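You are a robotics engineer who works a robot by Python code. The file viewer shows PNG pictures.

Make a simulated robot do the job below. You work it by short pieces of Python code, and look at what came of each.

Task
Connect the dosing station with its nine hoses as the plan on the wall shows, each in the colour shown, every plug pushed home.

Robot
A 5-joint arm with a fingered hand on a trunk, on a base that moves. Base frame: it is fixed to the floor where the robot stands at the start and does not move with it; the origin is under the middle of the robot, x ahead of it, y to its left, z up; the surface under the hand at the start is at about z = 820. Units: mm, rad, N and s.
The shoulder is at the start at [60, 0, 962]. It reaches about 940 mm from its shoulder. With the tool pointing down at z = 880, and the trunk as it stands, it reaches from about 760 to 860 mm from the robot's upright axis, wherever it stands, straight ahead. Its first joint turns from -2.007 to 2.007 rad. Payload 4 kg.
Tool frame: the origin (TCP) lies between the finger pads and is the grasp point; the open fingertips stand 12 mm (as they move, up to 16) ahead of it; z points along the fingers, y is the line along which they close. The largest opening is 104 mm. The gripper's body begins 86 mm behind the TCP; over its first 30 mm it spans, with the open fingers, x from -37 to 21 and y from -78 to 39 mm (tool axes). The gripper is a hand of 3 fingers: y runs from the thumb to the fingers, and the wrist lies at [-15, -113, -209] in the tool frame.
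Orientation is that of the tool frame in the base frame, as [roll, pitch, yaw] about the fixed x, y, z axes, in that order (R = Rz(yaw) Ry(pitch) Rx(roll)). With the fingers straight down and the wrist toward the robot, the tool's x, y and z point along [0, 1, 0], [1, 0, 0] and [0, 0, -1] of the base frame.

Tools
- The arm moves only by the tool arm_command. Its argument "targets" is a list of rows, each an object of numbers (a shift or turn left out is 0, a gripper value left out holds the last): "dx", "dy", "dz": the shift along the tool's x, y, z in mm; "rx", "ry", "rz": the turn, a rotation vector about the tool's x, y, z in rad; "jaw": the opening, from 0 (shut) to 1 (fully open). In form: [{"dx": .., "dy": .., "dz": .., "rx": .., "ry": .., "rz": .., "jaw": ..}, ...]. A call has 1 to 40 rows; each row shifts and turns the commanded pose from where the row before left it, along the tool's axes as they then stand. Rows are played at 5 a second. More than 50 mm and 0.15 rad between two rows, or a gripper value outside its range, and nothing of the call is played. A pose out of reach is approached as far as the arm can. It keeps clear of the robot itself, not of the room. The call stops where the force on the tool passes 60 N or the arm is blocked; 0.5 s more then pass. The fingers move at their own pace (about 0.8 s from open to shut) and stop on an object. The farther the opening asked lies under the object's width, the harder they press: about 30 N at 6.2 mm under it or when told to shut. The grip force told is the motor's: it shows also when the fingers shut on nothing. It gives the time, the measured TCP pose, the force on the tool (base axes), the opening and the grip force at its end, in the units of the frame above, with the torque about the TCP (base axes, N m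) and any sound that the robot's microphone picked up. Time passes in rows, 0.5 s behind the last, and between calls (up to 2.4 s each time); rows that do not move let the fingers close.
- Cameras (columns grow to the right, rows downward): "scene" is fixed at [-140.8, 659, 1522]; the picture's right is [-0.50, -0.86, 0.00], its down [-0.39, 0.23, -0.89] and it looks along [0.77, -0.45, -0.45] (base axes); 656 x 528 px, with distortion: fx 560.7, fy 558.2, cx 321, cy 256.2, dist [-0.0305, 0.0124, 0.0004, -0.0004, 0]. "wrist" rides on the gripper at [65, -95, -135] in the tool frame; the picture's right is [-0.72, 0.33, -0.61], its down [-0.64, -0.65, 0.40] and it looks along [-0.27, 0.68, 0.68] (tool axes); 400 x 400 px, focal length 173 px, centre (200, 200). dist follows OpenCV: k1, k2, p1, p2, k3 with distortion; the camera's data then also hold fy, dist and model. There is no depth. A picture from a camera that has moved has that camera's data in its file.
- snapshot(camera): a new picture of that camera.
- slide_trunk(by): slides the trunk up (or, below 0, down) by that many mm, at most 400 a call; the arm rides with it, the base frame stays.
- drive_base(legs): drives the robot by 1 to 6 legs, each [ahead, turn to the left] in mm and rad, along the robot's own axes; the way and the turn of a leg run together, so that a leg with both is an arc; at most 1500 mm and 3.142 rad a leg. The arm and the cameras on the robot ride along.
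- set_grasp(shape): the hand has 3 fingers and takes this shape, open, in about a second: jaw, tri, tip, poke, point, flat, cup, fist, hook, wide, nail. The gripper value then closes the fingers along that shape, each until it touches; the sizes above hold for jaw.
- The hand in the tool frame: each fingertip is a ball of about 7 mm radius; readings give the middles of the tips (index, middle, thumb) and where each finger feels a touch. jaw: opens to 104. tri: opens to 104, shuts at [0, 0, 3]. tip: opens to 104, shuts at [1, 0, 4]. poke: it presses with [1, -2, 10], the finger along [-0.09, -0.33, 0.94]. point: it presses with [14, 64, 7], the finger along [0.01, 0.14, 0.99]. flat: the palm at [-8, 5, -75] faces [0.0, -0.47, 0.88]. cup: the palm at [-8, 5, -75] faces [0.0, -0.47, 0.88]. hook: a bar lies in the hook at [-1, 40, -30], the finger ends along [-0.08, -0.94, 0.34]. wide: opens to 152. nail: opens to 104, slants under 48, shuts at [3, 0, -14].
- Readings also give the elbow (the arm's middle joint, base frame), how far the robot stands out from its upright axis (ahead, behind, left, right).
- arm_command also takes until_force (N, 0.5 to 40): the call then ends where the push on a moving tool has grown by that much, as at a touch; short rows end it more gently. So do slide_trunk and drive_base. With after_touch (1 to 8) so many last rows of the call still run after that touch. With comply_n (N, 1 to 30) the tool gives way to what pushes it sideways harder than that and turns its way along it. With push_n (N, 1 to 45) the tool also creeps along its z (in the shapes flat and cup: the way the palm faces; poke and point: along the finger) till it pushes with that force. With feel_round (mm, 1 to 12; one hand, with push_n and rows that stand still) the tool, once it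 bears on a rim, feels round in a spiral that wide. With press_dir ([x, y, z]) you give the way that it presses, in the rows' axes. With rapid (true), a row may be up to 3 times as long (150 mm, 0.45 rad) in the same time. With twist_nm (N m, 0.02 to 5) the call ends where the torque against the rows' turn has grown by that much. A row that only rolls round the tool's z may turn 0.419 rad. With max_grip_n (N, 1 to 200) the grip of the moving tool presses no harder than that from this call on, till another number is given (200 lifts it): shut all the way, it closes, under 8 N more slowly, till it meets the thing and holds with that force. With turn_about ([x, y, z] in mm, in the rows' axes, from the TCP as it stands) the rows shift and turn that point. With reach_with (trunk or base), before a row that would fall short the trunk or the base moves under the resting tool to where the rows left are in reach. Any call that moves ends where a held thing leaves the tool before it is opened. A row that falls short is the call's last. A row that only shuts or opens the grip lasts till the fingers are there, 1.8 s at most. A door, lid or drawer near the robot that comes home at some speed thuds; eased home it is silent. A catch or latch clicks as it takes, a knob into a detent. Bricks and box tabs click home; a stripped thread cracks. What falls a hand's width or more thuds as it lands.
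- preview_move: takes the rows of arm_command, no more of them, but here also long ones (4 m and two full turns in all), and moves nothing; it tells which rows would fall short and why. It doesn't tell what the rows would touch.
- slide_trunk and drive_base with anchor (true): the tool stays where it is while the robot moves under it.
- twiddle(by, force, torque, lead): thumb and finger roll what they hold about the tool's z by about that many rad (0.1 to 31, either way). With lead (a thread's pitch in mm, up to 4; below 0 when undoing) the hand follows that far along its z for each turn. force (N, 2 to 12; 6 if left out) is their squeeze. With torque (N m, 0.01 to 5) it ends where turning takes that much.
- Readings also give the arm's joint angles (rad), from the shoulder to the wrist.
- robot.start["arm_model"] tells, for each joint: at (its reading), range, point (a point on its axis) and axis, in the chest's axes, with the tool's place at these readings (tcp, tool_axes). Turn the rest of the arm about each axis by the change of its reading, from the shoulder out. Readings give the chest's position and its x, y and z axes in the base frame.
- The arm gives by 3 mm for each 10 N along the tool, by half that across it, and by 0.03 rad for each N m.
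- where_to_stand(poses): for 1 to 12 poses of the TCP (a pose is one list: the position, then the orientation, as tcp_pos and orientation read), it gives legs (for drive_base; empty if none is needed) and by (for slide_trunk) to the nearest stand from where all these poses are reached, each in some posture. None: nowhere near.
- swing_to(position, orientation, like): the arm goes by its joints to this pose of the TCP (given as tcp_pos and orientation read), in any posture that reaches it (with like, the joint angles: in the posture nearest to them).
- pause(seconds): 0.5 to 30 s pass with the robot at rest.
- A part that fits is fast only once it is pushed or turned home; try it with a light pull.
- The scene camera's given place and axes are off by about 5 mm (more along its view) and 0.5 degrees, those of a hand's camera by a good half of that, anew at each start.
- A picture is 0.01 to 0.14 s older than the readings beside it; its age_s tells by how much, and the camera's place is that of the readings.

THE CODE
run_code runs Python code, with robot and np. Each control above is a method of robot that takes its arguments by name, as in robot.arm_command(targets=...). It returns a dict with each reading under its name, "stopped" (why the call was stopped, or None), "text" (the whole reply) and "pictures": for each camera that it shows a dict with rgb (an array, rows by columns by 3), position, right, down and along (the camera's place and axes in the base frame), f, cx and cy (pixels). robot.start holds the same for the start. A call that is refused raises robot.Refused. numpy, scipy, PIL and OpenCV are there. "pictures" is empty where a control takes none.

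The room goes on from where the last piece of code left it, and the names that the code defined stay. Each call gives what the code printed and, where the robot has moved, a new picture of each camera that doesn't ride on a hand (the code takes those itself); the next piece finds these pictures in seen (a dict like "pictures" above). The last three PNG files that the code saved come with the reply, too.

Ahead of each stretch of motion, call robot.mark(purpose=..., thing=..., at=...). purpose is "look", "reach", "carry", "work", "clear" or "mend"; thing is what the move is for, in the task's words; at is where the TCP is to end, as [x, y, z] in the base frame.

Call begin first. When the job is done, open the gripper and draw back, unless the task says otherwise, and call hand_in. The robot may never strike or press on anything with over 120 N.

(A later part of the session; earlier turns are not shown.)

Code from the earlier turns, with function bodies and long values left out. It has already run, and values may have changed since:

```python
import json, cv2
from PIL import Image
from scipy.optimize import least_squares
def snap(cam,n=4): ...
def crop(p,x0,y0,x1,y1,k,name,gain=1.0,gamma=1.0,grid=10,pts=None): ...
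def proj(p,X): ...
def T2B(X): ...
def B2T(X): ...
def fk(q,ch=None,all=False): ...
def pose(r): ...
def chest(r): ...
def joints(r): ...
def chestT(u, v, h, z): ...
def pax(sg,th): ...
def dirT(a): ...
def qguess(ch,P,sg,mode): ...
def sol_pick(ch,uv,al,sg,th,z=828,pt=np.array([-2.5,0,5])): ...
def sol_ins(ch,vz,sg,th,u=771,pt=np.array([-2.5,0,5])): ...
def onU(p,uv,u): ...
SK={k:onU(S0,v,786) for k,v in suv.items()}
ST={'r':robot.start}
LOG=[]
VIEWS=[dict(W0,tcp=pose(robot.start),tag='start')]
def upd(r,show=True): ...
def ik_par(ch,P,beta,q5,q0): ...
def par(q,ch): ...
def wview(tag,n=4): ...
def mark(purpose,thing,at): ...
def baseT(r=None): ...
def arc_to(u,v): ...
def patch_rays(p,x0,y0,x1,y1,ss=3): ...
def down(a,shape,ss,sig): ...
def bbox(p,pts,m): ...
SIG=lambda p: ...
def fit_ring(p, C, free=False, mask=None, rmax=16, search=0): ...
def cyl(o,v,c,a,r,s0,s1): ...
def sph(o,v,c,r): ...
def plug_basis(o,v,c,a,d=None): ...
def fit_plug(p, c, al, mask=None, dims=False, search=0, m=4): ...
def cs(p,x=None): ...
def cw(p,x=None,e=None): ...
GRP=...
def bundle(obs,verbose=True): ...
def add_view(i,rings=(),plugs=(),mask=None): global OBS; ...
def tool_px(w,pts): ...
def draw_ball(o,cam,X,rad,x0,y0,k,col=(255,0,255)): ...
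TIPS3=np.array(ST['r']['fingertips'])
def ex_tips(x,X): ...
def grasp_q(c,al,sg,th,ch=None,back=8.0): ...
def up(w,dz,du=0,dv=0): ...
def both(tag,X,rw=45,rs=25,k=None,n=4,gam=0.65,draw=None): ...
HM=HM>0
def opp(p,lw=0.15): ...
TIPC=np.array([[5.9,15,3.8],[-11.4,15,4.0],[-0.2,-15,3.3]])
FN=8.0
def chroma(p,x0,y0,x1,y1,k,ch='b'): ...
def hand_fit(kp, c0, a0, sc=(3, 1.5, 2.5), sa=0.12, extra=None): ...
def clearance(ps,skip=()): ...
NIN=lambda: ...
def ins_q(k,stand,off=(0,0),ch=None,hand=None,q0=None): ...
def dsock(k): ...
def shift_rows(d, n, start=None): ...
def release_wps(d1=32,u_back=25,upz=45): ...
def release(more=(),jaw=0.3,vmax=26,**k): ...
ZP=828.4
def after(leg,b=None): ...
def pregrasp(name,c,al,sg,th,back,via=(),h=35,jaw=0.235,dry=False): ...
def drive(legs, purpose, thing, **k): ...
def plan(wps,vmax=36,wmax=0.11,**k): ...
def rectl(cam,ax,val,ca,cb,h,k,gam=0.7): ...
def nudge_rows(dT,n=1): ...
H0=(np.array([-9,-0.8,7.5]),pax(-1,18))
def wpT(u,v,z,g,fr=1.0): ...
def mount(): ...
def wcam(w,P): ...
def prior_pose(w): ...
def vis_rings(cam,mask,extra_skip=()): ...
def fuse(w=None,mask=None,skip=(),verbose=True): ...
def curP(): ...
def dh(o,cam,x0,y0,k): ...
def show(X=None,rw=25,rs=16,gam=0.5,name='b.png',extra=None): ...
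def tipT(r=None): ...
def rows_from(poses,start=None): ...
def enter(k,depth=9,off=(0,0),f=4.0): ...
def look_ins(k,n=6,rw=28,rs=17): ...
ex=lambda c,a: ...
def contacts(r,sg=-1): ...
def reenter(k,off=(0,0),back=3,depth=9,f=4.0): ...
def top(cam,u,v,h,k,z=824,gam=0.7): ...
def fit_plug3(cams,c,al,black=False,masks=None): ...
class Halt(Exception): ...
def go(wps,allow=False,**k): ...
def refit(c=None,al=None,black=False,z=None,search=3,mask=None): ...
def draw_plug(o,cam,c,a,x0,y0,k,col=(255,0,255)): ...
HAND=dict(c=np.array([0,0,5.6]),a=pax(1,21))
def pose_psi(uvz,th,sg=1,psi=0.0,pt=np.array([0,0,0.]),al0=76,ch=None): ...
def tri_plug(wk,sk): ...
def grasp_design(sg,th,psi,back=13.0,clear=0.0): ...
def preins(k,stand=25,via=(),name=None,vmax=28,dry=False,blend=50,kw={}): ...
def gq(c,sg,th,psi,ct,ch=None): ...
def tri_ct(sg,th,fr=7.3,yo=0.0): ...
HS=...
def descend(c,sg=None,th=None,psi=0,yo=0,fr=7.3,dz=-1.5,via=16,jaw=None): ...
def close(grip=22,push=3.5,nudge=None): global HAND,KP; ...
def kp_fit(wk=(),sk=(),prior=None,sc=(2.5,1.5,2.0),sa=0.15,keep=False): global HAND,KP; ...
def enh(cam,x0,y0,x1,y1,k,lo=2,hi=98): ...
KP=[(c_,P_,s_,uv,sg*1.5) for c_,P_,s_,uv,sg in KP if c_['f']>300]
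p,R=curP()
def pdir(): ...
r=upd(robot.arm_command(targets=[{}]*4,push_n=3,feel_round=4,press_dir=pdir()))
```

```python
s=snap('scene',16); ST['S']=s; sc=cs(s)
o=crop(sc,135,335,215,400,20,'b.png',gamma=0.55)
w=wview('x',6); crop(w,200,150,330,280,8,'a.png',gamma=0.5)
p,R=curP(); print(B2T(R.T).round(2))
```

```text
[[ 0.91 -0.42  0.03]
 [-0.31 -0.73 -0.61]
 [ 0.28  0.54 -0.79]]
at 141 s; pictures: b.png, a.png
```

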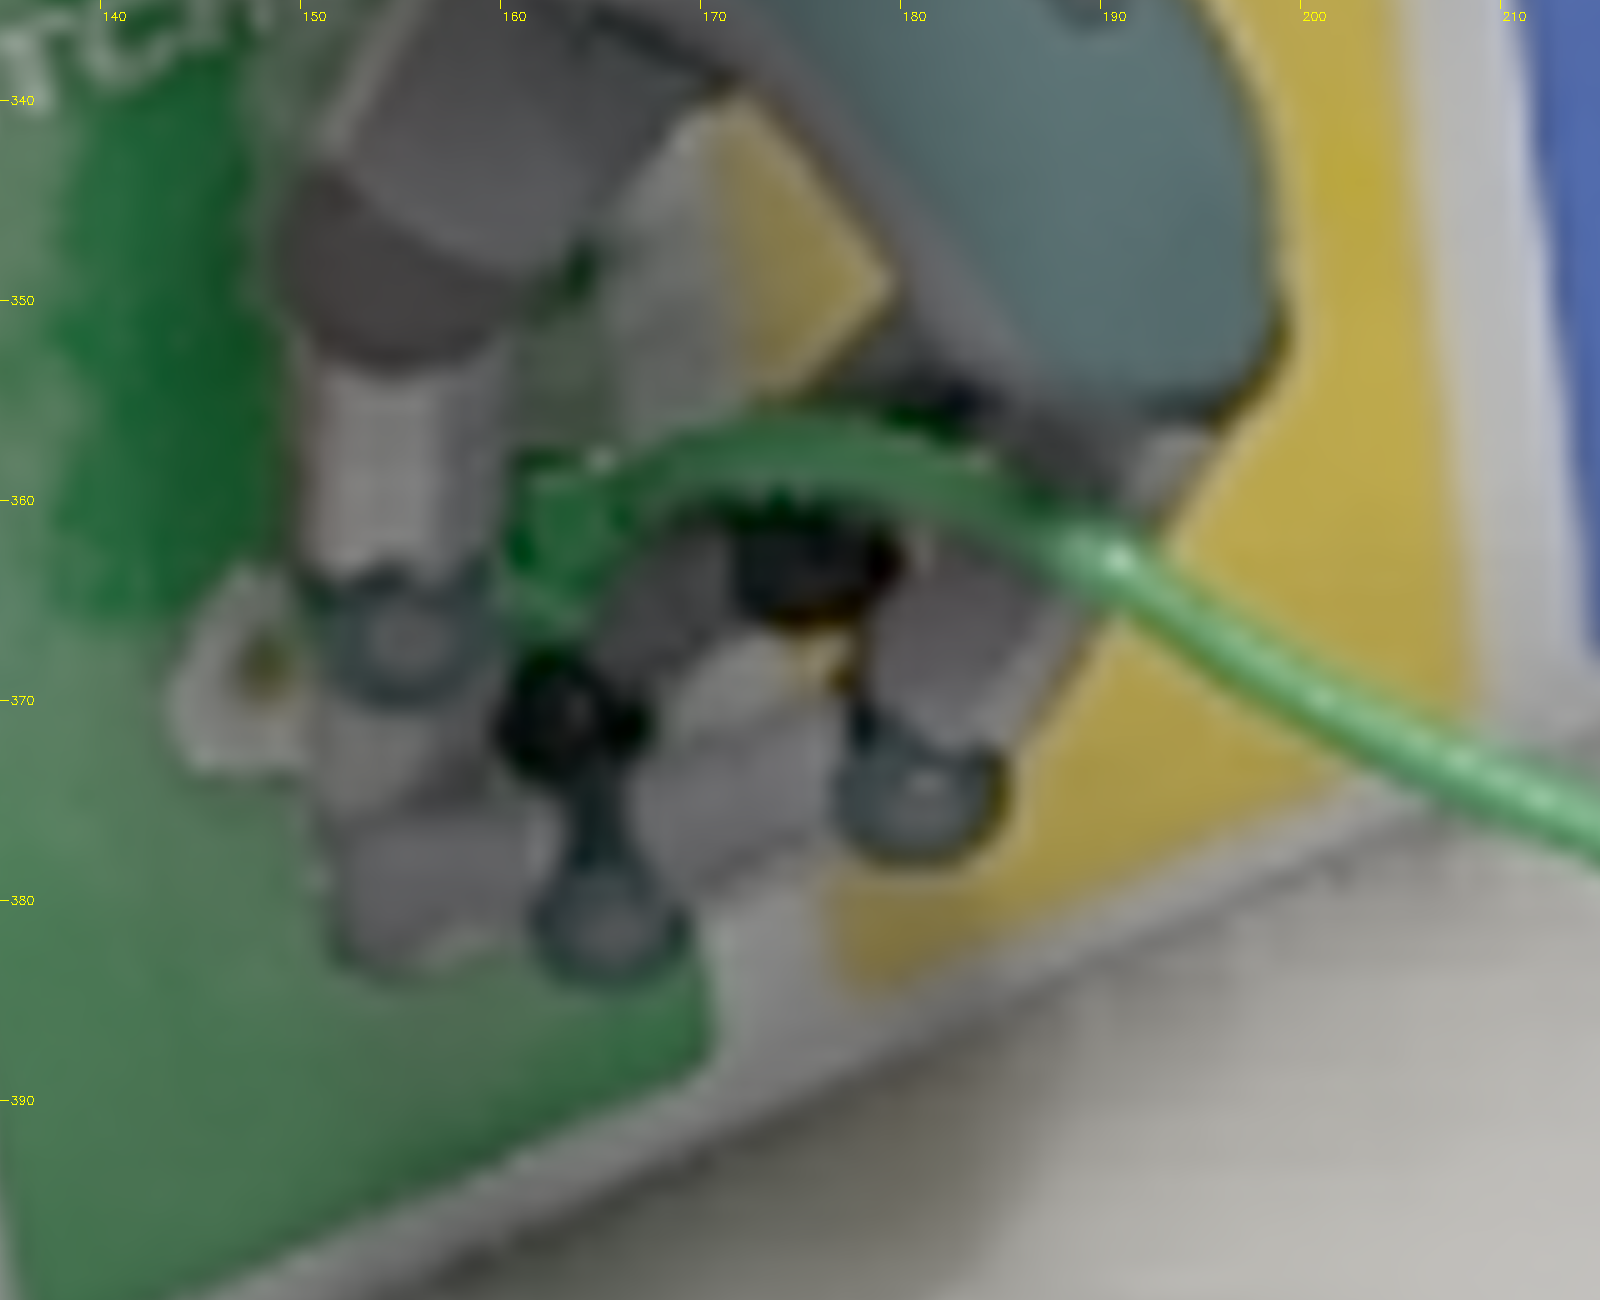

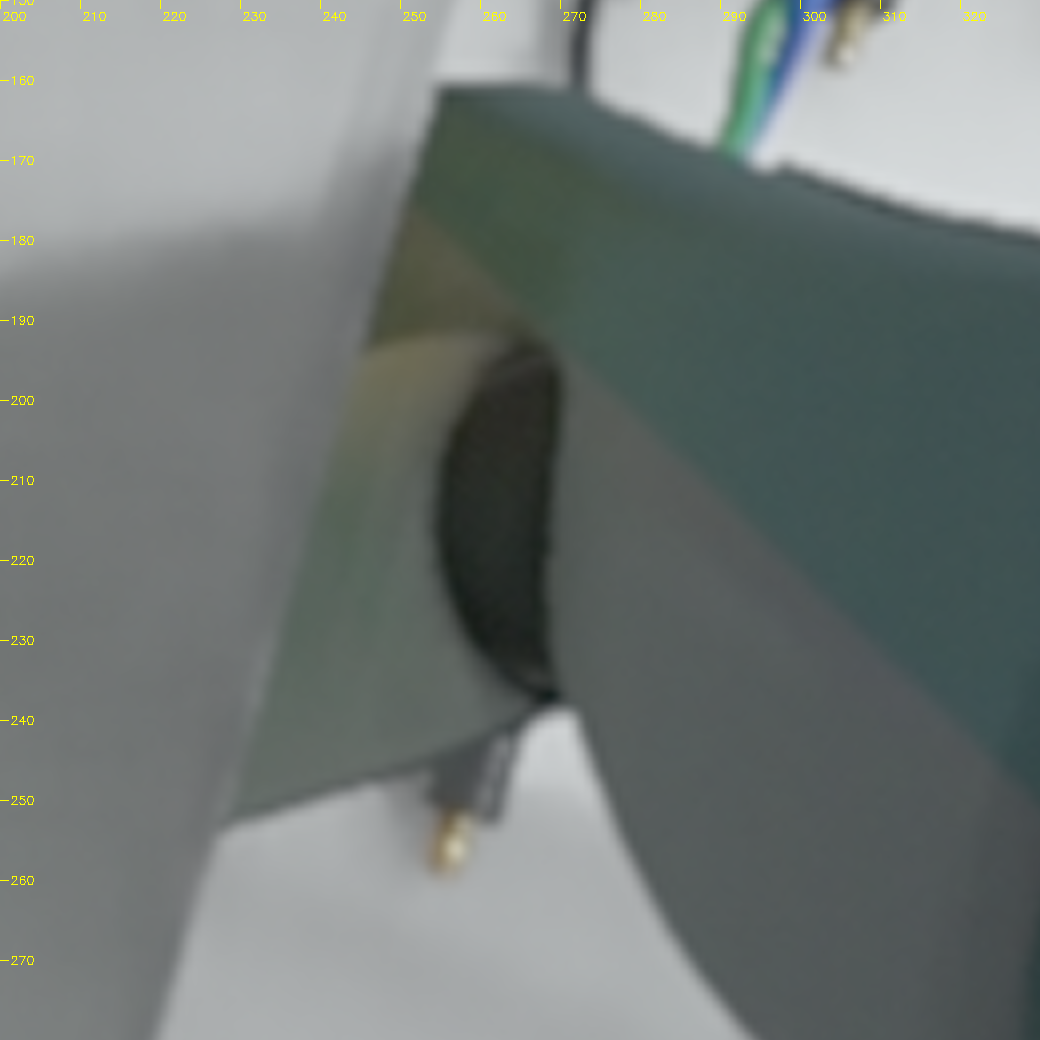

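```python
L_=[(i,w.get('tag'),w['read']['t'] if w.get('read') else None) for i,w in enumerate(VIEWS)]; print(L_)
sel=[i for i,t,tt in L_ if tt and (23<tt<45 or 57<tt<69)]
ims=[]
for i in sel:
    w=VIEWS[i]; im=w['rgb'][195:275,160:240]; sc_=np.percentile(im,97)
    o=crop(dict(rgb=w['rgb']*230/sc_),165,200,235,270,5.7,None,gamma=0.55,grid=10)[:398,:398]; cv2.putText(o,'%d t=%s'%(i,w['read']['t']),(150,390),0,0.7,(255,255,0),2); ims.append(o)
while len(ims)%4: ims.append(ims[0]*0)
Image.fromarray(np.vstack([np.hstack(ims[i:i+4]) for i in range(0,len(ims),4)])).save('a.png')
```

```text
[(0, 'start', None), (1, 'hover0', 2.5), (2, 'hover1', 11.5), (3, 'hover2', 16.4), (4, 'pre_bR', 19.2), (5, 'at_bR', 21.5), (6, 'grip_bR', 23.8), (7, 'lift_bR', 26.1), (8, 'pre_GLASS', 29.8), (9, 'ins_GLASS', 32.5), (10, 'ins_GLASS2', 37.8), (11, 'ins_GLASS3', 41.6), (12, 'pull_GLASS', 44.5), (13, 'after_GLASS', 48.7), (14, 'pre green hose, right plug', 53.4), (15, 'at green hose, right plug', 55.6), (16, 'lift gR', 59.0), (17, 'pre 3', 63.1), (18, 'pre 3', 65.8), (19, 'pre 3', 68.5), (20, 'fell', 69.6), (21, 'tip open', 77.8), (22, 'pre green hose, left plug', 79.3), (23, 'at gL', 82.1), (24, 'grip gL', 84.4), (25, 'slip gL', 85.6), (26, 'swept', 92.5), (27, 'nail', 94.8), (28, 'pre gL2', 97.2), (29, 'grip gL2', 100.7), (30, 'lift', 102.6), (31, 'pre KITCHEN', 107.5), (32, 'chk', 107.5), (33, 'pre green L', 121.1), (34, 'down green L', 123.2), (35, 'closed green L', 125.1), (36, 'lift', 126.6), (37, 'pre KITCHEN', 130.7), (38, 'pre KITCHEN', 132.9), (39, 'pre KITCHEN', 141.4), (40, 'x', 141.4)]
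at 141 s; pictures: a.png
```

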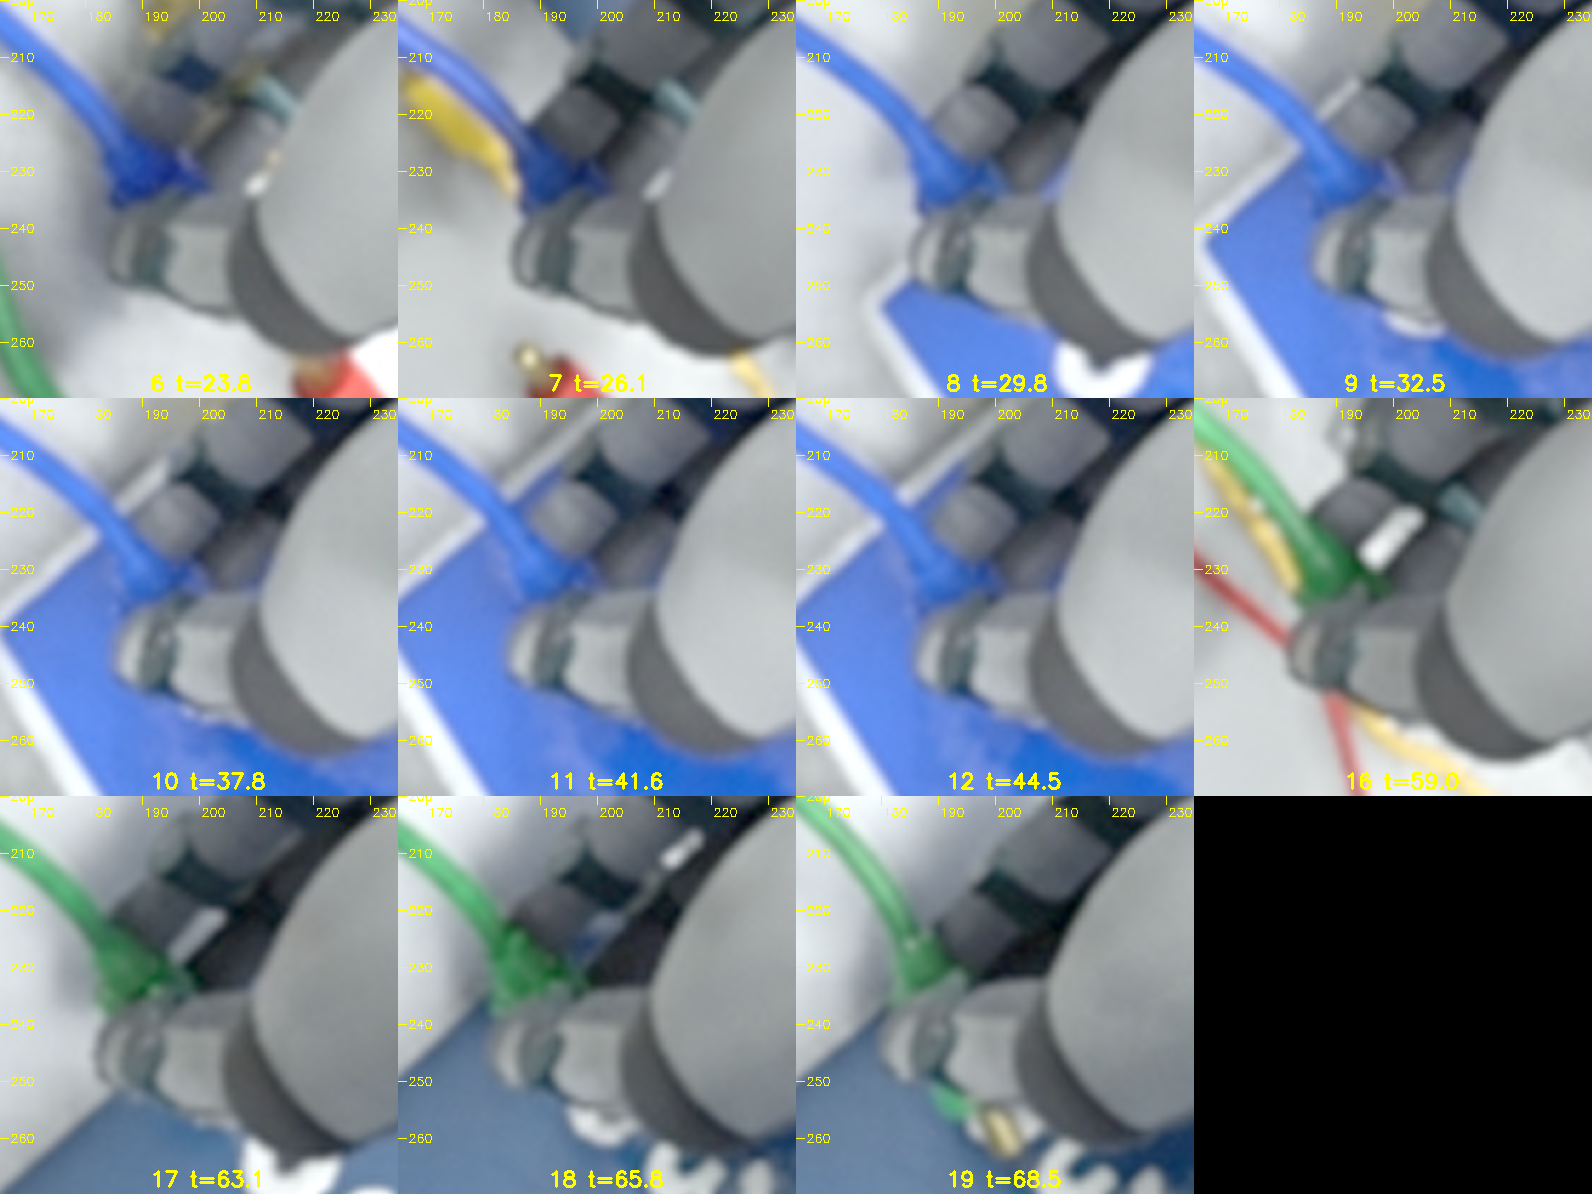

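```python
for l in LOG:
    if 26<l['t']<45 or 63<l['t']<70 or l['t']>130:
        p,R=pose(l); p3,R3=fk(joints(l),chest(l)); print(l['t'],B2T(p).round(1),B2T(p3).round(1),'F',B2T(l['force']).round(1),'NIN in tool',(R.T@NIN()).round(2),'down',(-R[2]).round(2))
print(SK['GLASS'],SK['3'],SK['KITCHEN'])
for i in (8,9,10,11,12,17,18):
    w=VIEWS[i]; P=w.get('P')
    if P is not None: print(i,w['read']['t'],B2T(P[0]).round(1),'socket in tool',(P[1].T@(T2B(SK['GLASS' if i<13 else '3'])-P[0])).round(1))
print(GRP if 'GRP' in globals() else None, H0, TIPC, TIPS3, FN)
```

```text
26.1 [675.8  51.5 893.4] [677.4  51.4 894.6] F [ 0.2  0.5 -0.5] NIN in tool [-0.01  1.   -0.01] down [0.25 0.01 0.97]
29.8 [706.2 242.6 896.4] [707.6 242.  897.7] F [ 0.1 -0.4  0.4] NIN in tool [-0.93  0.05  0.36] down [0.31 0.6  0.74]
32.5 [736.8 244.6 896.5] [736.6 243.9 896.6] F [ 0.7  0.8 -0.9] NIN in tool [-0.93  0.07  0.37] down [0.34 0.59 0.73]
37.8 [741.3 244.6 896.9] [741.2 244.2 898. ] F [-3.2  1.1  1.4] NIN in tool [-0.93  0.06  0.37] down [0.33 0.6  0.73]
41.6 [746.4 244.6 897.8] [747.1 246.2 898.5] F [-22.8   2.4   0.6] NIN in tool [-0.93  0.06  0.37] down [0.33 0.6  0.73]
42.9 [746.  245.  898.4] [746.  245.2 900.4] F [-7.6  3.2 -0.5] NIN in tool [-0.93  0.06  0.37] down [0.33 0.6  0.73]
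43.8 [744.9 245.4 899.3] [744.6 244.8 898.9] F [1.6 0.4 1. ] NIN in tool [-0.92  0.06  0.38] down [0.34 0.6  0.73]
44.5 [744.6 245.4 899.2] [744.2 244.8 899.4] F [ 4.2  1.2 -0.2] NIN in tool [-0.92  0.07  0.37] down [0.34 0.6  0.73]
63.1 [707.6 123.7 884.9] [706.  123.3 885.1] F [-0.6 -0.1 -0.9] NIN in tool [-0.93  0.    0.37] down [0.3  0.59 0.75]
65.8 [734.1 128.1 884.6] [733.3 127.9 885.8] F [-3.3  0.2 -1. ] NIN in tool [-0.93  0.05  0.35] down [0.31 0.58 0.75]
67.2 [729.8 126.4 883.9] [728.4 127.5 886.7] F [-0.4  0.2  0.5] NIN in tool [-0.94 -0.03  0.35] down [0.26 0.6  0.76]
68.5 [734.1 127.1 887.9] [732.5 126.8 887.3] F [-0.8 -0.4 -0.8] NIN in tool [-0.94 -0.03  0.35] down [0.26 0.6  0.75]
69.6 [724.1 125.7 888.7] [723.1 124.8 890.7] F [ 0.7  0.4 -0.3] NIN in tool [-0.94 -0.03  0.35] down [0.26 0.6  0.75]
130.7 [723.3 404.6 894.7] [723.6 405.  895.8] F [ 1.2  0.1 -0.4] NIN in tool [ 0.93 -0.25  0.26] down [-0.06  0.61  0.79]
132.9 [740.7 403.7 895.7] [739.8 404.1 895.3] F [-0.1  0.6 -0.5] NIN in tool [ 0.91 -0.31  0.28] down [-0.03  0.61  0.79]
141.4 [749.6 402.7 896. ] [749.5 402.8 897.8] F [-1.   0.9 -0.4] NIN in tool [ 0.91 -0.31  0.28] down [-0.03  0.61  0.79]
[768.75 242.29 895.67] [768.33 122.2  880.45] [769.67 402.12 895.66]
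17 63.1 [706.2 124.  883.1] socket in tool [-56.7   0.6  25.6]
18 65.8 [733.8 128.8 884.3] socket in tool [-30.   -1.3  18.6]
{'WC': 0, 'KITCHEN': 0, 'SINKS': 0, 'GLASS': 0, '1': 1, '2': 1, '3': 1, '4': 1, 'WATER': 1, 'A': 1, 'B': 1, 'C': 1, 'D': 1, 'MAINS': 3, 'SPRAY': 2, 'FOAM': 2, 'MOP': 2, 'BASIN': 2} (array([-9. , -0.8,  7.5]), array([-0.95,  0.  ,  0.31])) [[  5.9  15.    3.8]
 [-11.4  15.    4. ]
 [ -0.2 -15.    3.3]] [[  5.7  20.8   4.3]
 [-11.4  20.7   4.9]
 [ -0.1 -21.4   3.5]] 8.0
at 141 s; pictures: none, as the robot has not moved
```

```python
p,R=curP(); sc=cs(ST['S'])
def ray(cam,uv):
    f=lambda X:proj(cam,X)[0]-uv
    a=least_squares(lambda x:f(T2B([700,x[0],x[1]])),[400,900]).x; b=least_squares(lambda x:f(T2B([770,x[0],x[1]])),[400,900]).x
    A=np.r_[700,a]; B=np.r_[770,b]; return A,(B-A)/np.linalg.norm(B-A)
tip=SK['KITCHEN']+[0,0,0]
for uv,L in (((163,361.5),36.5),((167.5,359),44)):
    A,d=ray(sc,np.array(uv)); ts=np.linspace(0,120,1201); X=A+ts[:,None]*d; D=np.linalg.norm(X-tip,axis=1); print('min',D.min())
    for i in np.where(np.diff(np.sign(D-L)))[0]: print(uv,X[i],X[i]-tip,'tool',R.T@(T2B(X[i])-p))
print('tip tool',R.T@(T2B(tip)-p)); print('touch',B2T(p+R@[10.5,10,-16.1])-tip)
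print(np.c_[B2T(p+HS[:12,:3]@R.T)-tip,HS[:12,3]].round(0))
```

```text
min 26.25488713130606
(163, 361.5) [745.57 383.99 916.29] [-24.1  -18.13  20.63] tool [  5.07   2.49 -26.44]
(163, 361.5) [784.27 369.95 886.7 ] [ 14.6  -32.17  -8.96] tool [45.03 18.67  0.23]
min 35.07749388931459
(167.5, 359) [743.13 376.19 919.4 ] [-26.54 -25.93  23.74] tool [  6.23   7.03 -33.82]
(167.5, 359) [783.67 361.04 888.46] [ 14.   -41.08  -7.2 ] tool [48.28 24.27 -6.17]
tip tool [18.64 -5.68  6.49]
touch [-18.62 -20.27   8.05]
[[-16. -11. -10.   7.]
 [-31.  -4. -10.   7.]
 [-24. -29.  -2.   9.]
 [-42. -20.  -3.   9.]
 [-33. -51.  10.  10.]
 [-54. -41.   9.  10.]
 [-39. -66.  40.  12.]
 [-64. -54.  39.  13.]
 [-16.  11.   7.   8.]
 [-17.  10.  30.  10.]
 [-18.   1.  53.  12.]
 [-27. -19.  68.  19.]]
at 141 s; pictures: none, as the robot has not moved
```

```python
ch=chest(ST['r']); g0=par(joints(ST['r']),ch)
q,e,al=gq([714,432,828],1,10,0,tri_ct(1,10),ch); g=par(q,ch); print(al,clearance([fk(q,ch)]))
wps=[up(g0,0,-28,4),wpT(706,420,875,g,0.75),up(g,14)]
qs,ps=plan(wps,vmax=16,wmax=0.1,blend=15); print(len(qs),clearance(ps[2:]))
mark('mend','green hose, left plug',g[:3]); r=go(wps,vmax=16,wmax=0.1,blend=15)
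both('cage down',T2B([714,432,850]),rw=55,rs=32)
```

```text
70.78205545274378 {'can': (10.6, 4)}
21 {'can': (10.6, 4), 'cap1': (23.8, 16)}
21 rows max 10.5 0.103 every row is in reach
t 145.9 stop None tcpT [712.95 427.87 847.  ] F_T [0.75 0.29 0.3 ] Tq [0.   0.01 0.  ] w 0.1 gf 10.1 tips [[8.4, 1.8, 3.7], [-10.5, 2.9, 2.6], [-0.5, 0.4, 0.9]] q [1.68 0.65 1.78 0.04 0.28] base [101.14 406.92] 90.1 cz 1050.6 {'touch': [[13.8, 6.5, -21.7], None, None], "joints allow a turn about the tool's z of": [0.0, 0.0]}
  err [-0.34  0.03 -0.97] [ 1.3  2.3 -0.5]
at 146 s; pictures: scene, b.png, a.png
```

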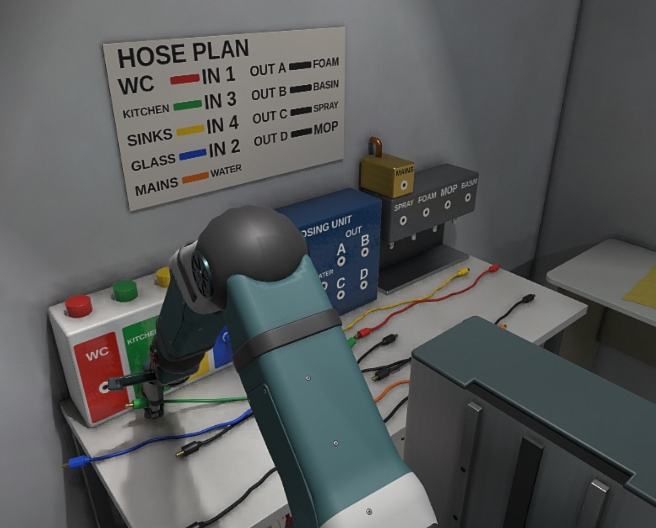

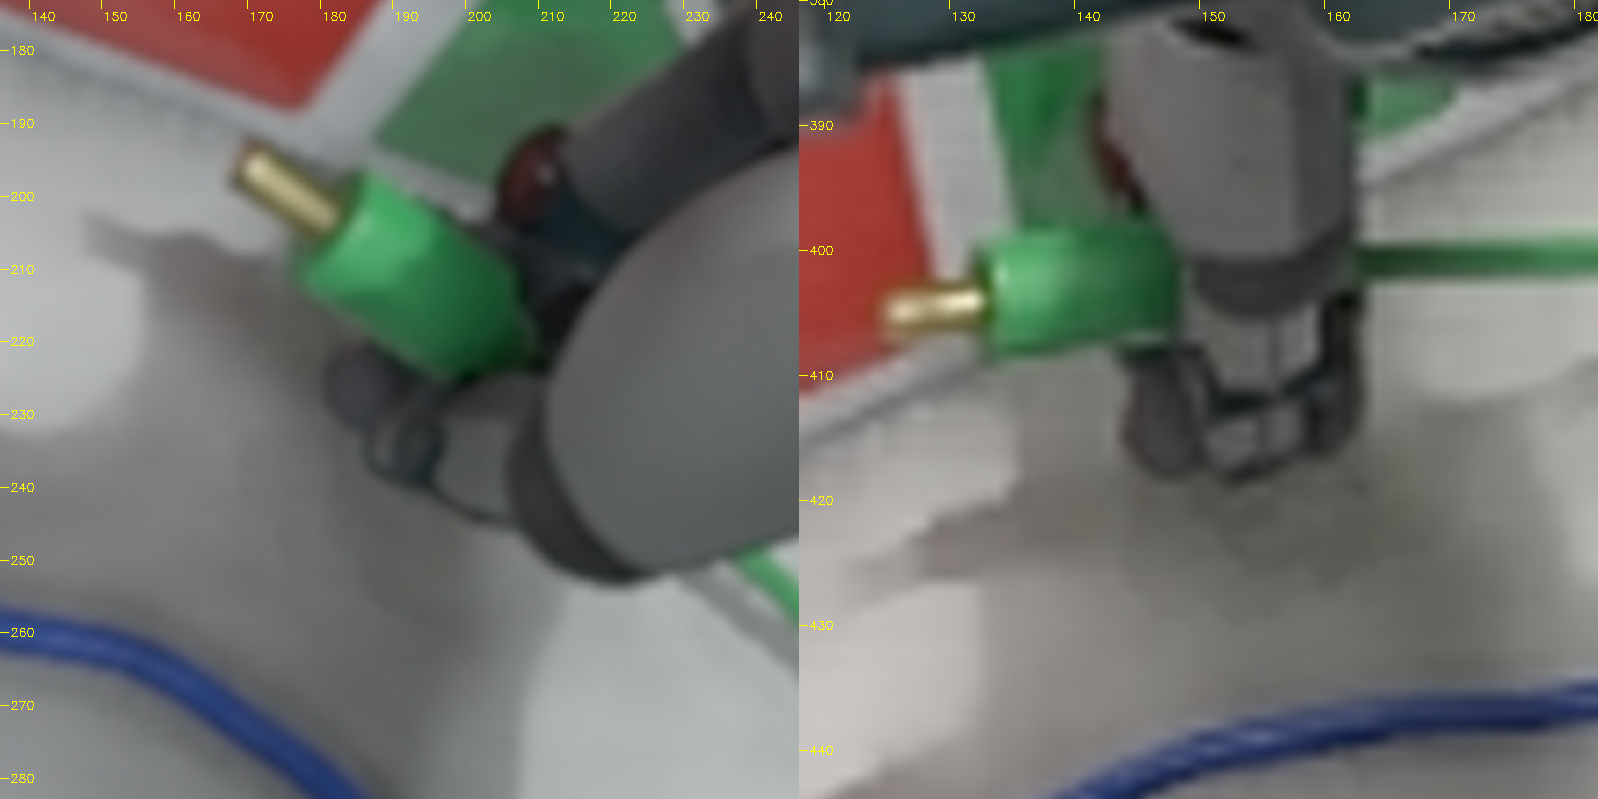

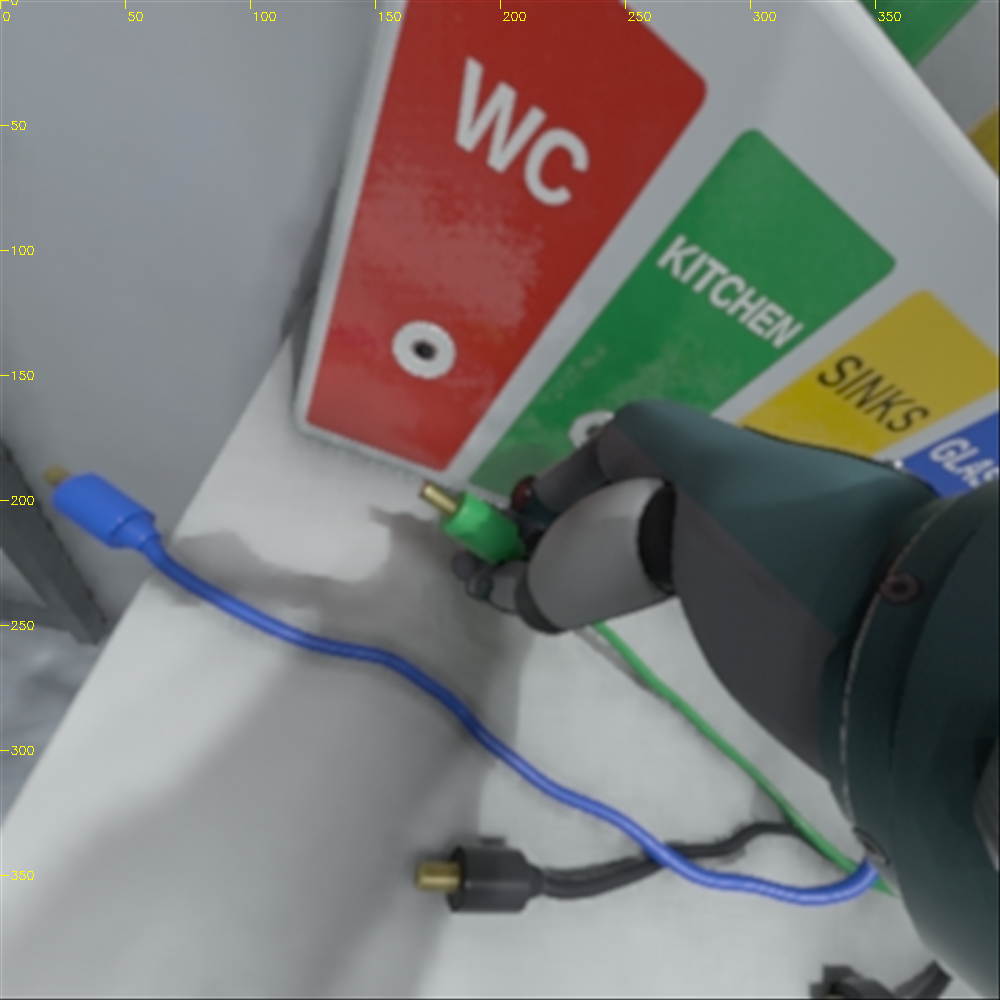

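```python
ch=chest(ST['r']); g0=par(joints(ST['r']),ch)
qs,ps=plan([up(g0,-10.5,-2,0)],vmax=6,ease=1); rows=rows_from(ps)+[dict(jaw=0.1),dict(jaw=0.17),dict(jaw=0.25),{}]
mark('mend','green hose, left plug',ps[-1][0]); r=upd(robot.arm_command(targets=rows,max_grip_n=200))
both('set down',T2B([714,440,828]),rw=40,rs=22); fuse(mask=HM)
```

```text
t 148.4 stop None tcpT [711.67 428.77 837.2 ] F_T [ 0.68 -0.21  0.2 ] Tq [0.02 0.02 0.  ] w 25.5 gf 0.0 tips [[9.2, 20.1, 4.3], [-8.0, 20.1, 3.9], [-0.1, -20.4, 3.2]] q [1.68 0.67 1.79 0.02 0.29] base [101.14 406.92] 90.1 cz 1050.6 {'mean force': [0.08, -0.07, -0.37], "joints allow a turn about the tool's z of": [0.0, 0.0]}
fuse ['WC'] shift [-0.23 -0.39 -0.29] res [0.  0.1] vs reading [ 0.22 -0.73  0.46]
at 148 s; pictures: scene, b.png, a.png
```

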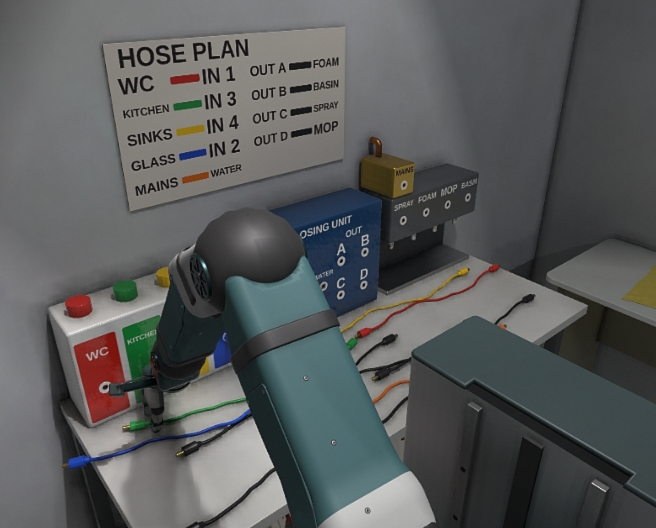

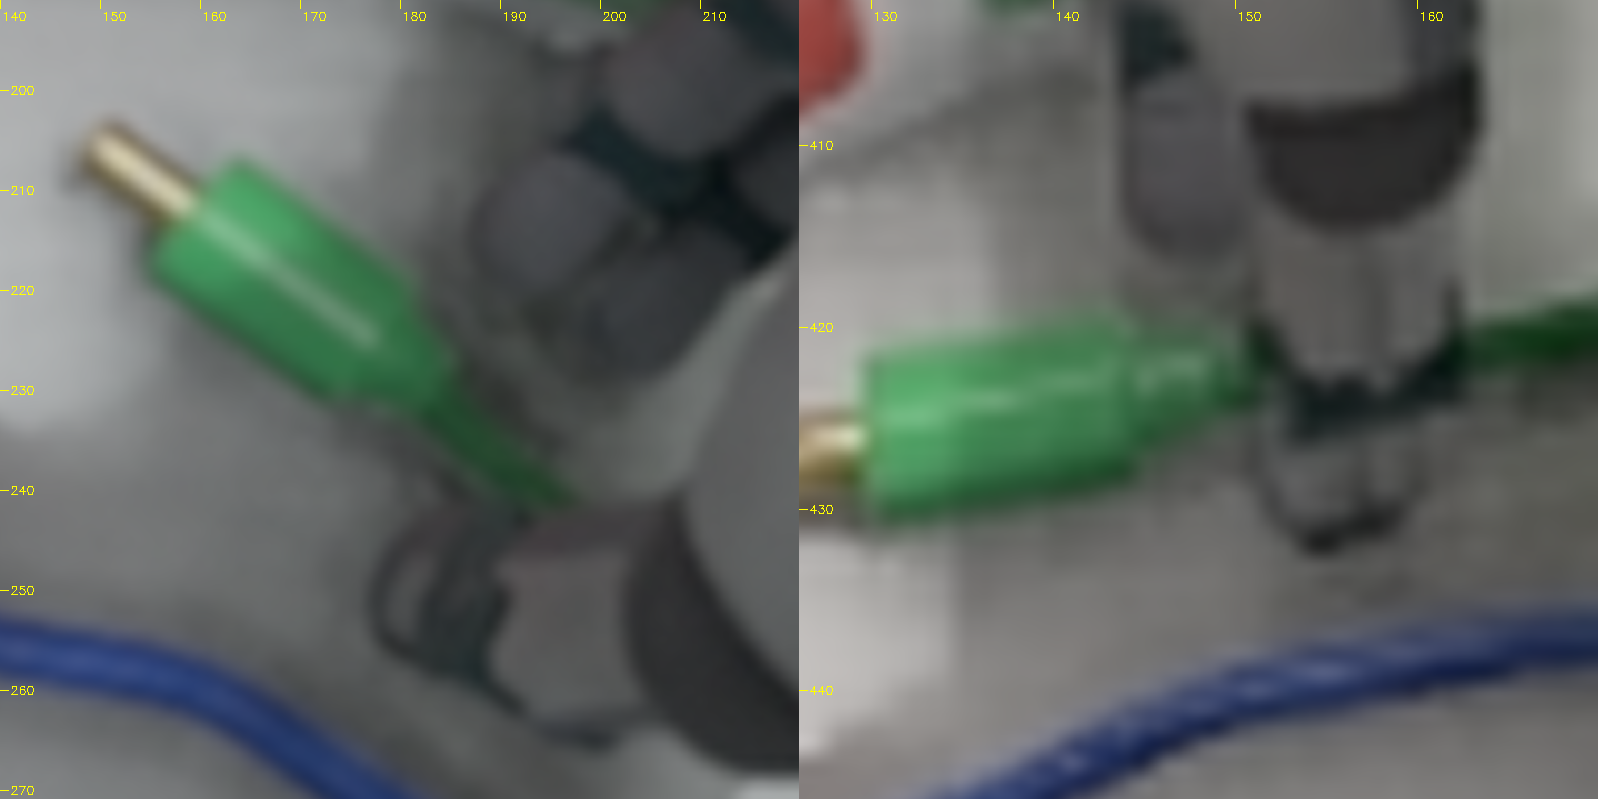

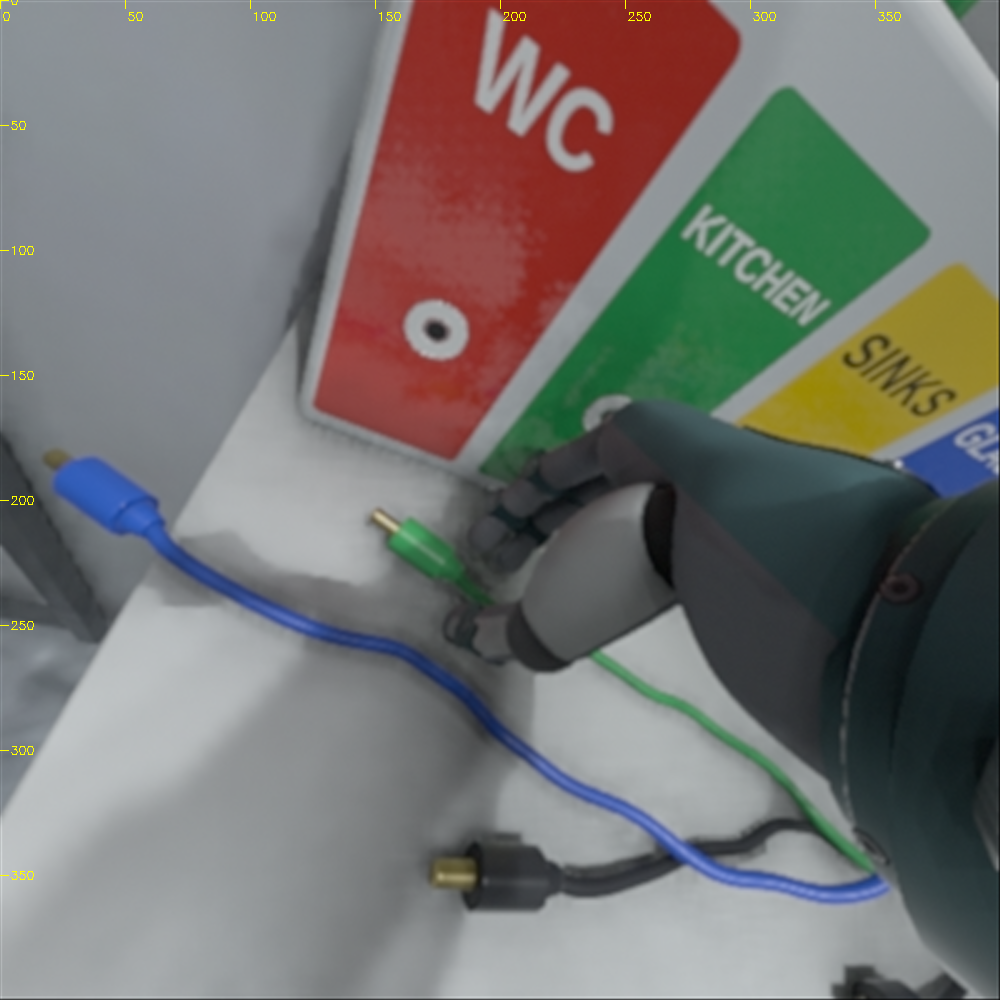

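```python
print(ZP)
tri_plug.prior=(1.0,0.05)
def showT(c,al,pit=0,rw=32,rs=20,gam=0.55):
    ims=[]; d=T2B([np.cos(np.radians(pit))*np.cos(np.radians(al)),np.cos(np.radians(pit))*np.sin(np.radians(al)),np.sin(np.radians(pit))])
    for cam,r_ in ((wcam(ST['W'],curP()),rw),(cs(ST['S']),rs)):
        cc=proj(cam,T2B(c))[0].round(); kk=400/r_; o=crop(cam,cc[0]-r_,cc[1]-r_,cc[0]+r_,cc[1]+r_,kk,None,gamma=gam)
        draw_plug(o,cam,T2B(c),d,cc[0]-r_,cc[1]-r_,kk); ims.append(o[:799,:799])
    Image.fromarray(np.hstack(ims)).save('b.png')
o=refit([717,459],68)
c,al,pit=tri_plug([(24.3,(149.3,204.8),0.4),(12,(159,212.2),0.5),(-12,(177,225.8),0.6)],[(12,(129.8,426.2),0.4),(-12,(144.2,423.8),0.5)])
showT(c,al,pit)
```

```text
828.4
[722.35 456.09 828.4 ] 67.3 5.3
[722.93 455.76 828.4 ] 65.8 5.4
plug [722.   456.06 828.71] [66.32  0.7 ] [ 0.4  0.3 -0.2 -0.3 -0.  -0.2 -0.2  0.4 -0.1  0.1  0.3  0.2]
at 148 s; pictures: b.png
```

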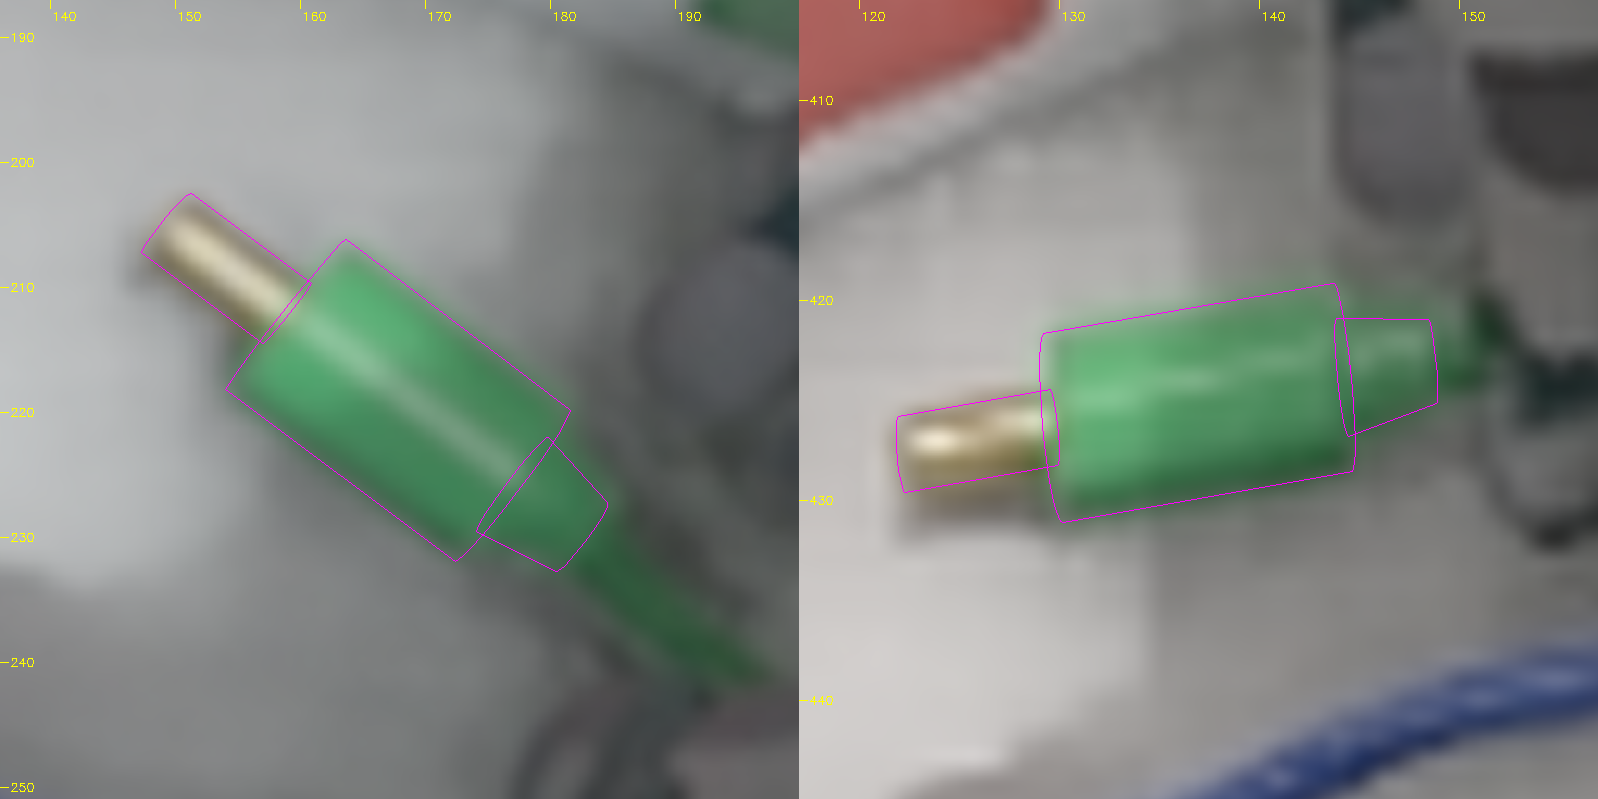

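```python
P=VIEWS[39]['P']; sc=cs(ST['S'])
for nm,uv,x in (('mid PIP',(181,374.2),-19),('mid DIP',(165.5,381),-17),('mid MCP outer',(199,351),-15),('pip outer',(185,376.5),-13),('mid end',(151.3,378),-10),('mid nail',(154,384),-10),('thumb IP',(155.5,367),-8)):
    x_=least_squares(lambda z:proj(sc,P[0]+P[1]@np.r_[x,z])[0]-uv,[20,-20]).x; print(nm,x,x_.round(1))
p,R=curP(); wc=wcam(ST['W'],(p,R))
ims=[]
for cam,box in ((wc,(170,150,270,250)),(sc,(120,365,190,435))):
    k=800/(box[2]-box[0]); o=crop(cam,*box,k,None,gamma=0.5)
    for h in HS[:12]:
        X=p+R@h[:3]; uv=proj(cam,X)[0]; rr=h[3]*cam['f']/np.linalg.norm(X-cam['position']); cv2.circle(o,tuple(((uv-box[:2])*k).round().astype(int)),int(rr*k),(255,0,255),1)
    ims.append(o[:799,:799])
Image.fromarray(np.hstack(ims)).save('b.png')
```

```text
mid PIP -19 [ 33.9 -32. ]
mid DIP -17 [18.8 -6.2]
mid MCP outer -15 [ 36.7 -86.1]
pip outer -13 [ 45.5 -26.5]
mid end -10 [-3.1  3.4]
mid nail -10 [ 7.6 13. ]
thumb IP -8 [ -8.  -19.3]
at 148 s; pictures: b.png
```

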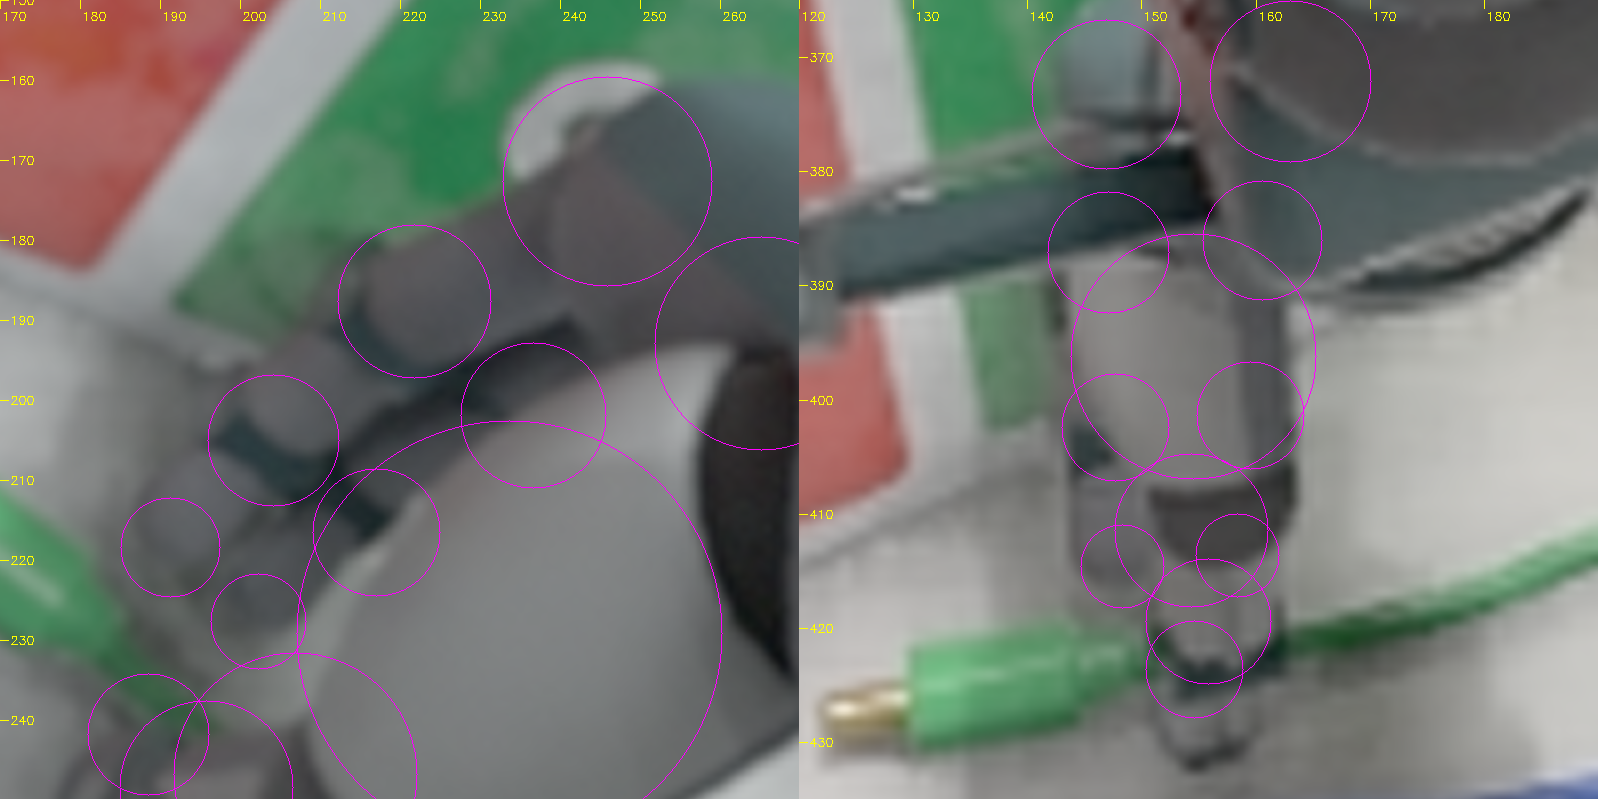

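```python
ch=chest(ST['r']); g0=par(joints(ST['r']),ch)
g=up(g0,-3,-23,6.5)
mark('mend','green hose, left plug',g[:3]); r=go([up(g0,-3,-8,2),g],vmax=7,blend=4,ease=1.5,kw=dict(until_force=4))
both('swept',T2B([712,458,828]),rw=40,rs=22); fuse(mask=HM)
o=refit([713,458],70,search=6)
```

```text
5 rows max 6.5 0.002 every row is in reach
t 149.9 stop None tcpT [687.21 436.1  835.7 ] F_T [ 0.36 -0.26  1.2 ] Tq [ 0.02  0.01 -0.02] w 25.5 gf 0.1 tips [[9.2, 20.1, 4.3], [-8.0, 20.1, 3.9], [-0.1, -20.4, 3.2]] q [ 1.67  0.62  1.89 -0.04  0.29] base [101.14 406.92] 90.1 cz 1050.6 {"joints allow a turn about the tool's z of": [0.0, 0.0]}
  err [-1.69  1.15  0.23] [ 0.2 -2.4  0.6]
fuse ['WC', 'KITCHEN'] shift [-0.12 -0.65  0.21] res [ 0.1 -0.1  0.   0.1] vs reading [ 0.69 -1.36  0.12]
[708.52 461.28 828.4 ] 68.7 5.1
[709.66 461.11 828.4 ] 67.1 6.3
at 150 s; pictures: scene, a.png, b.png
```

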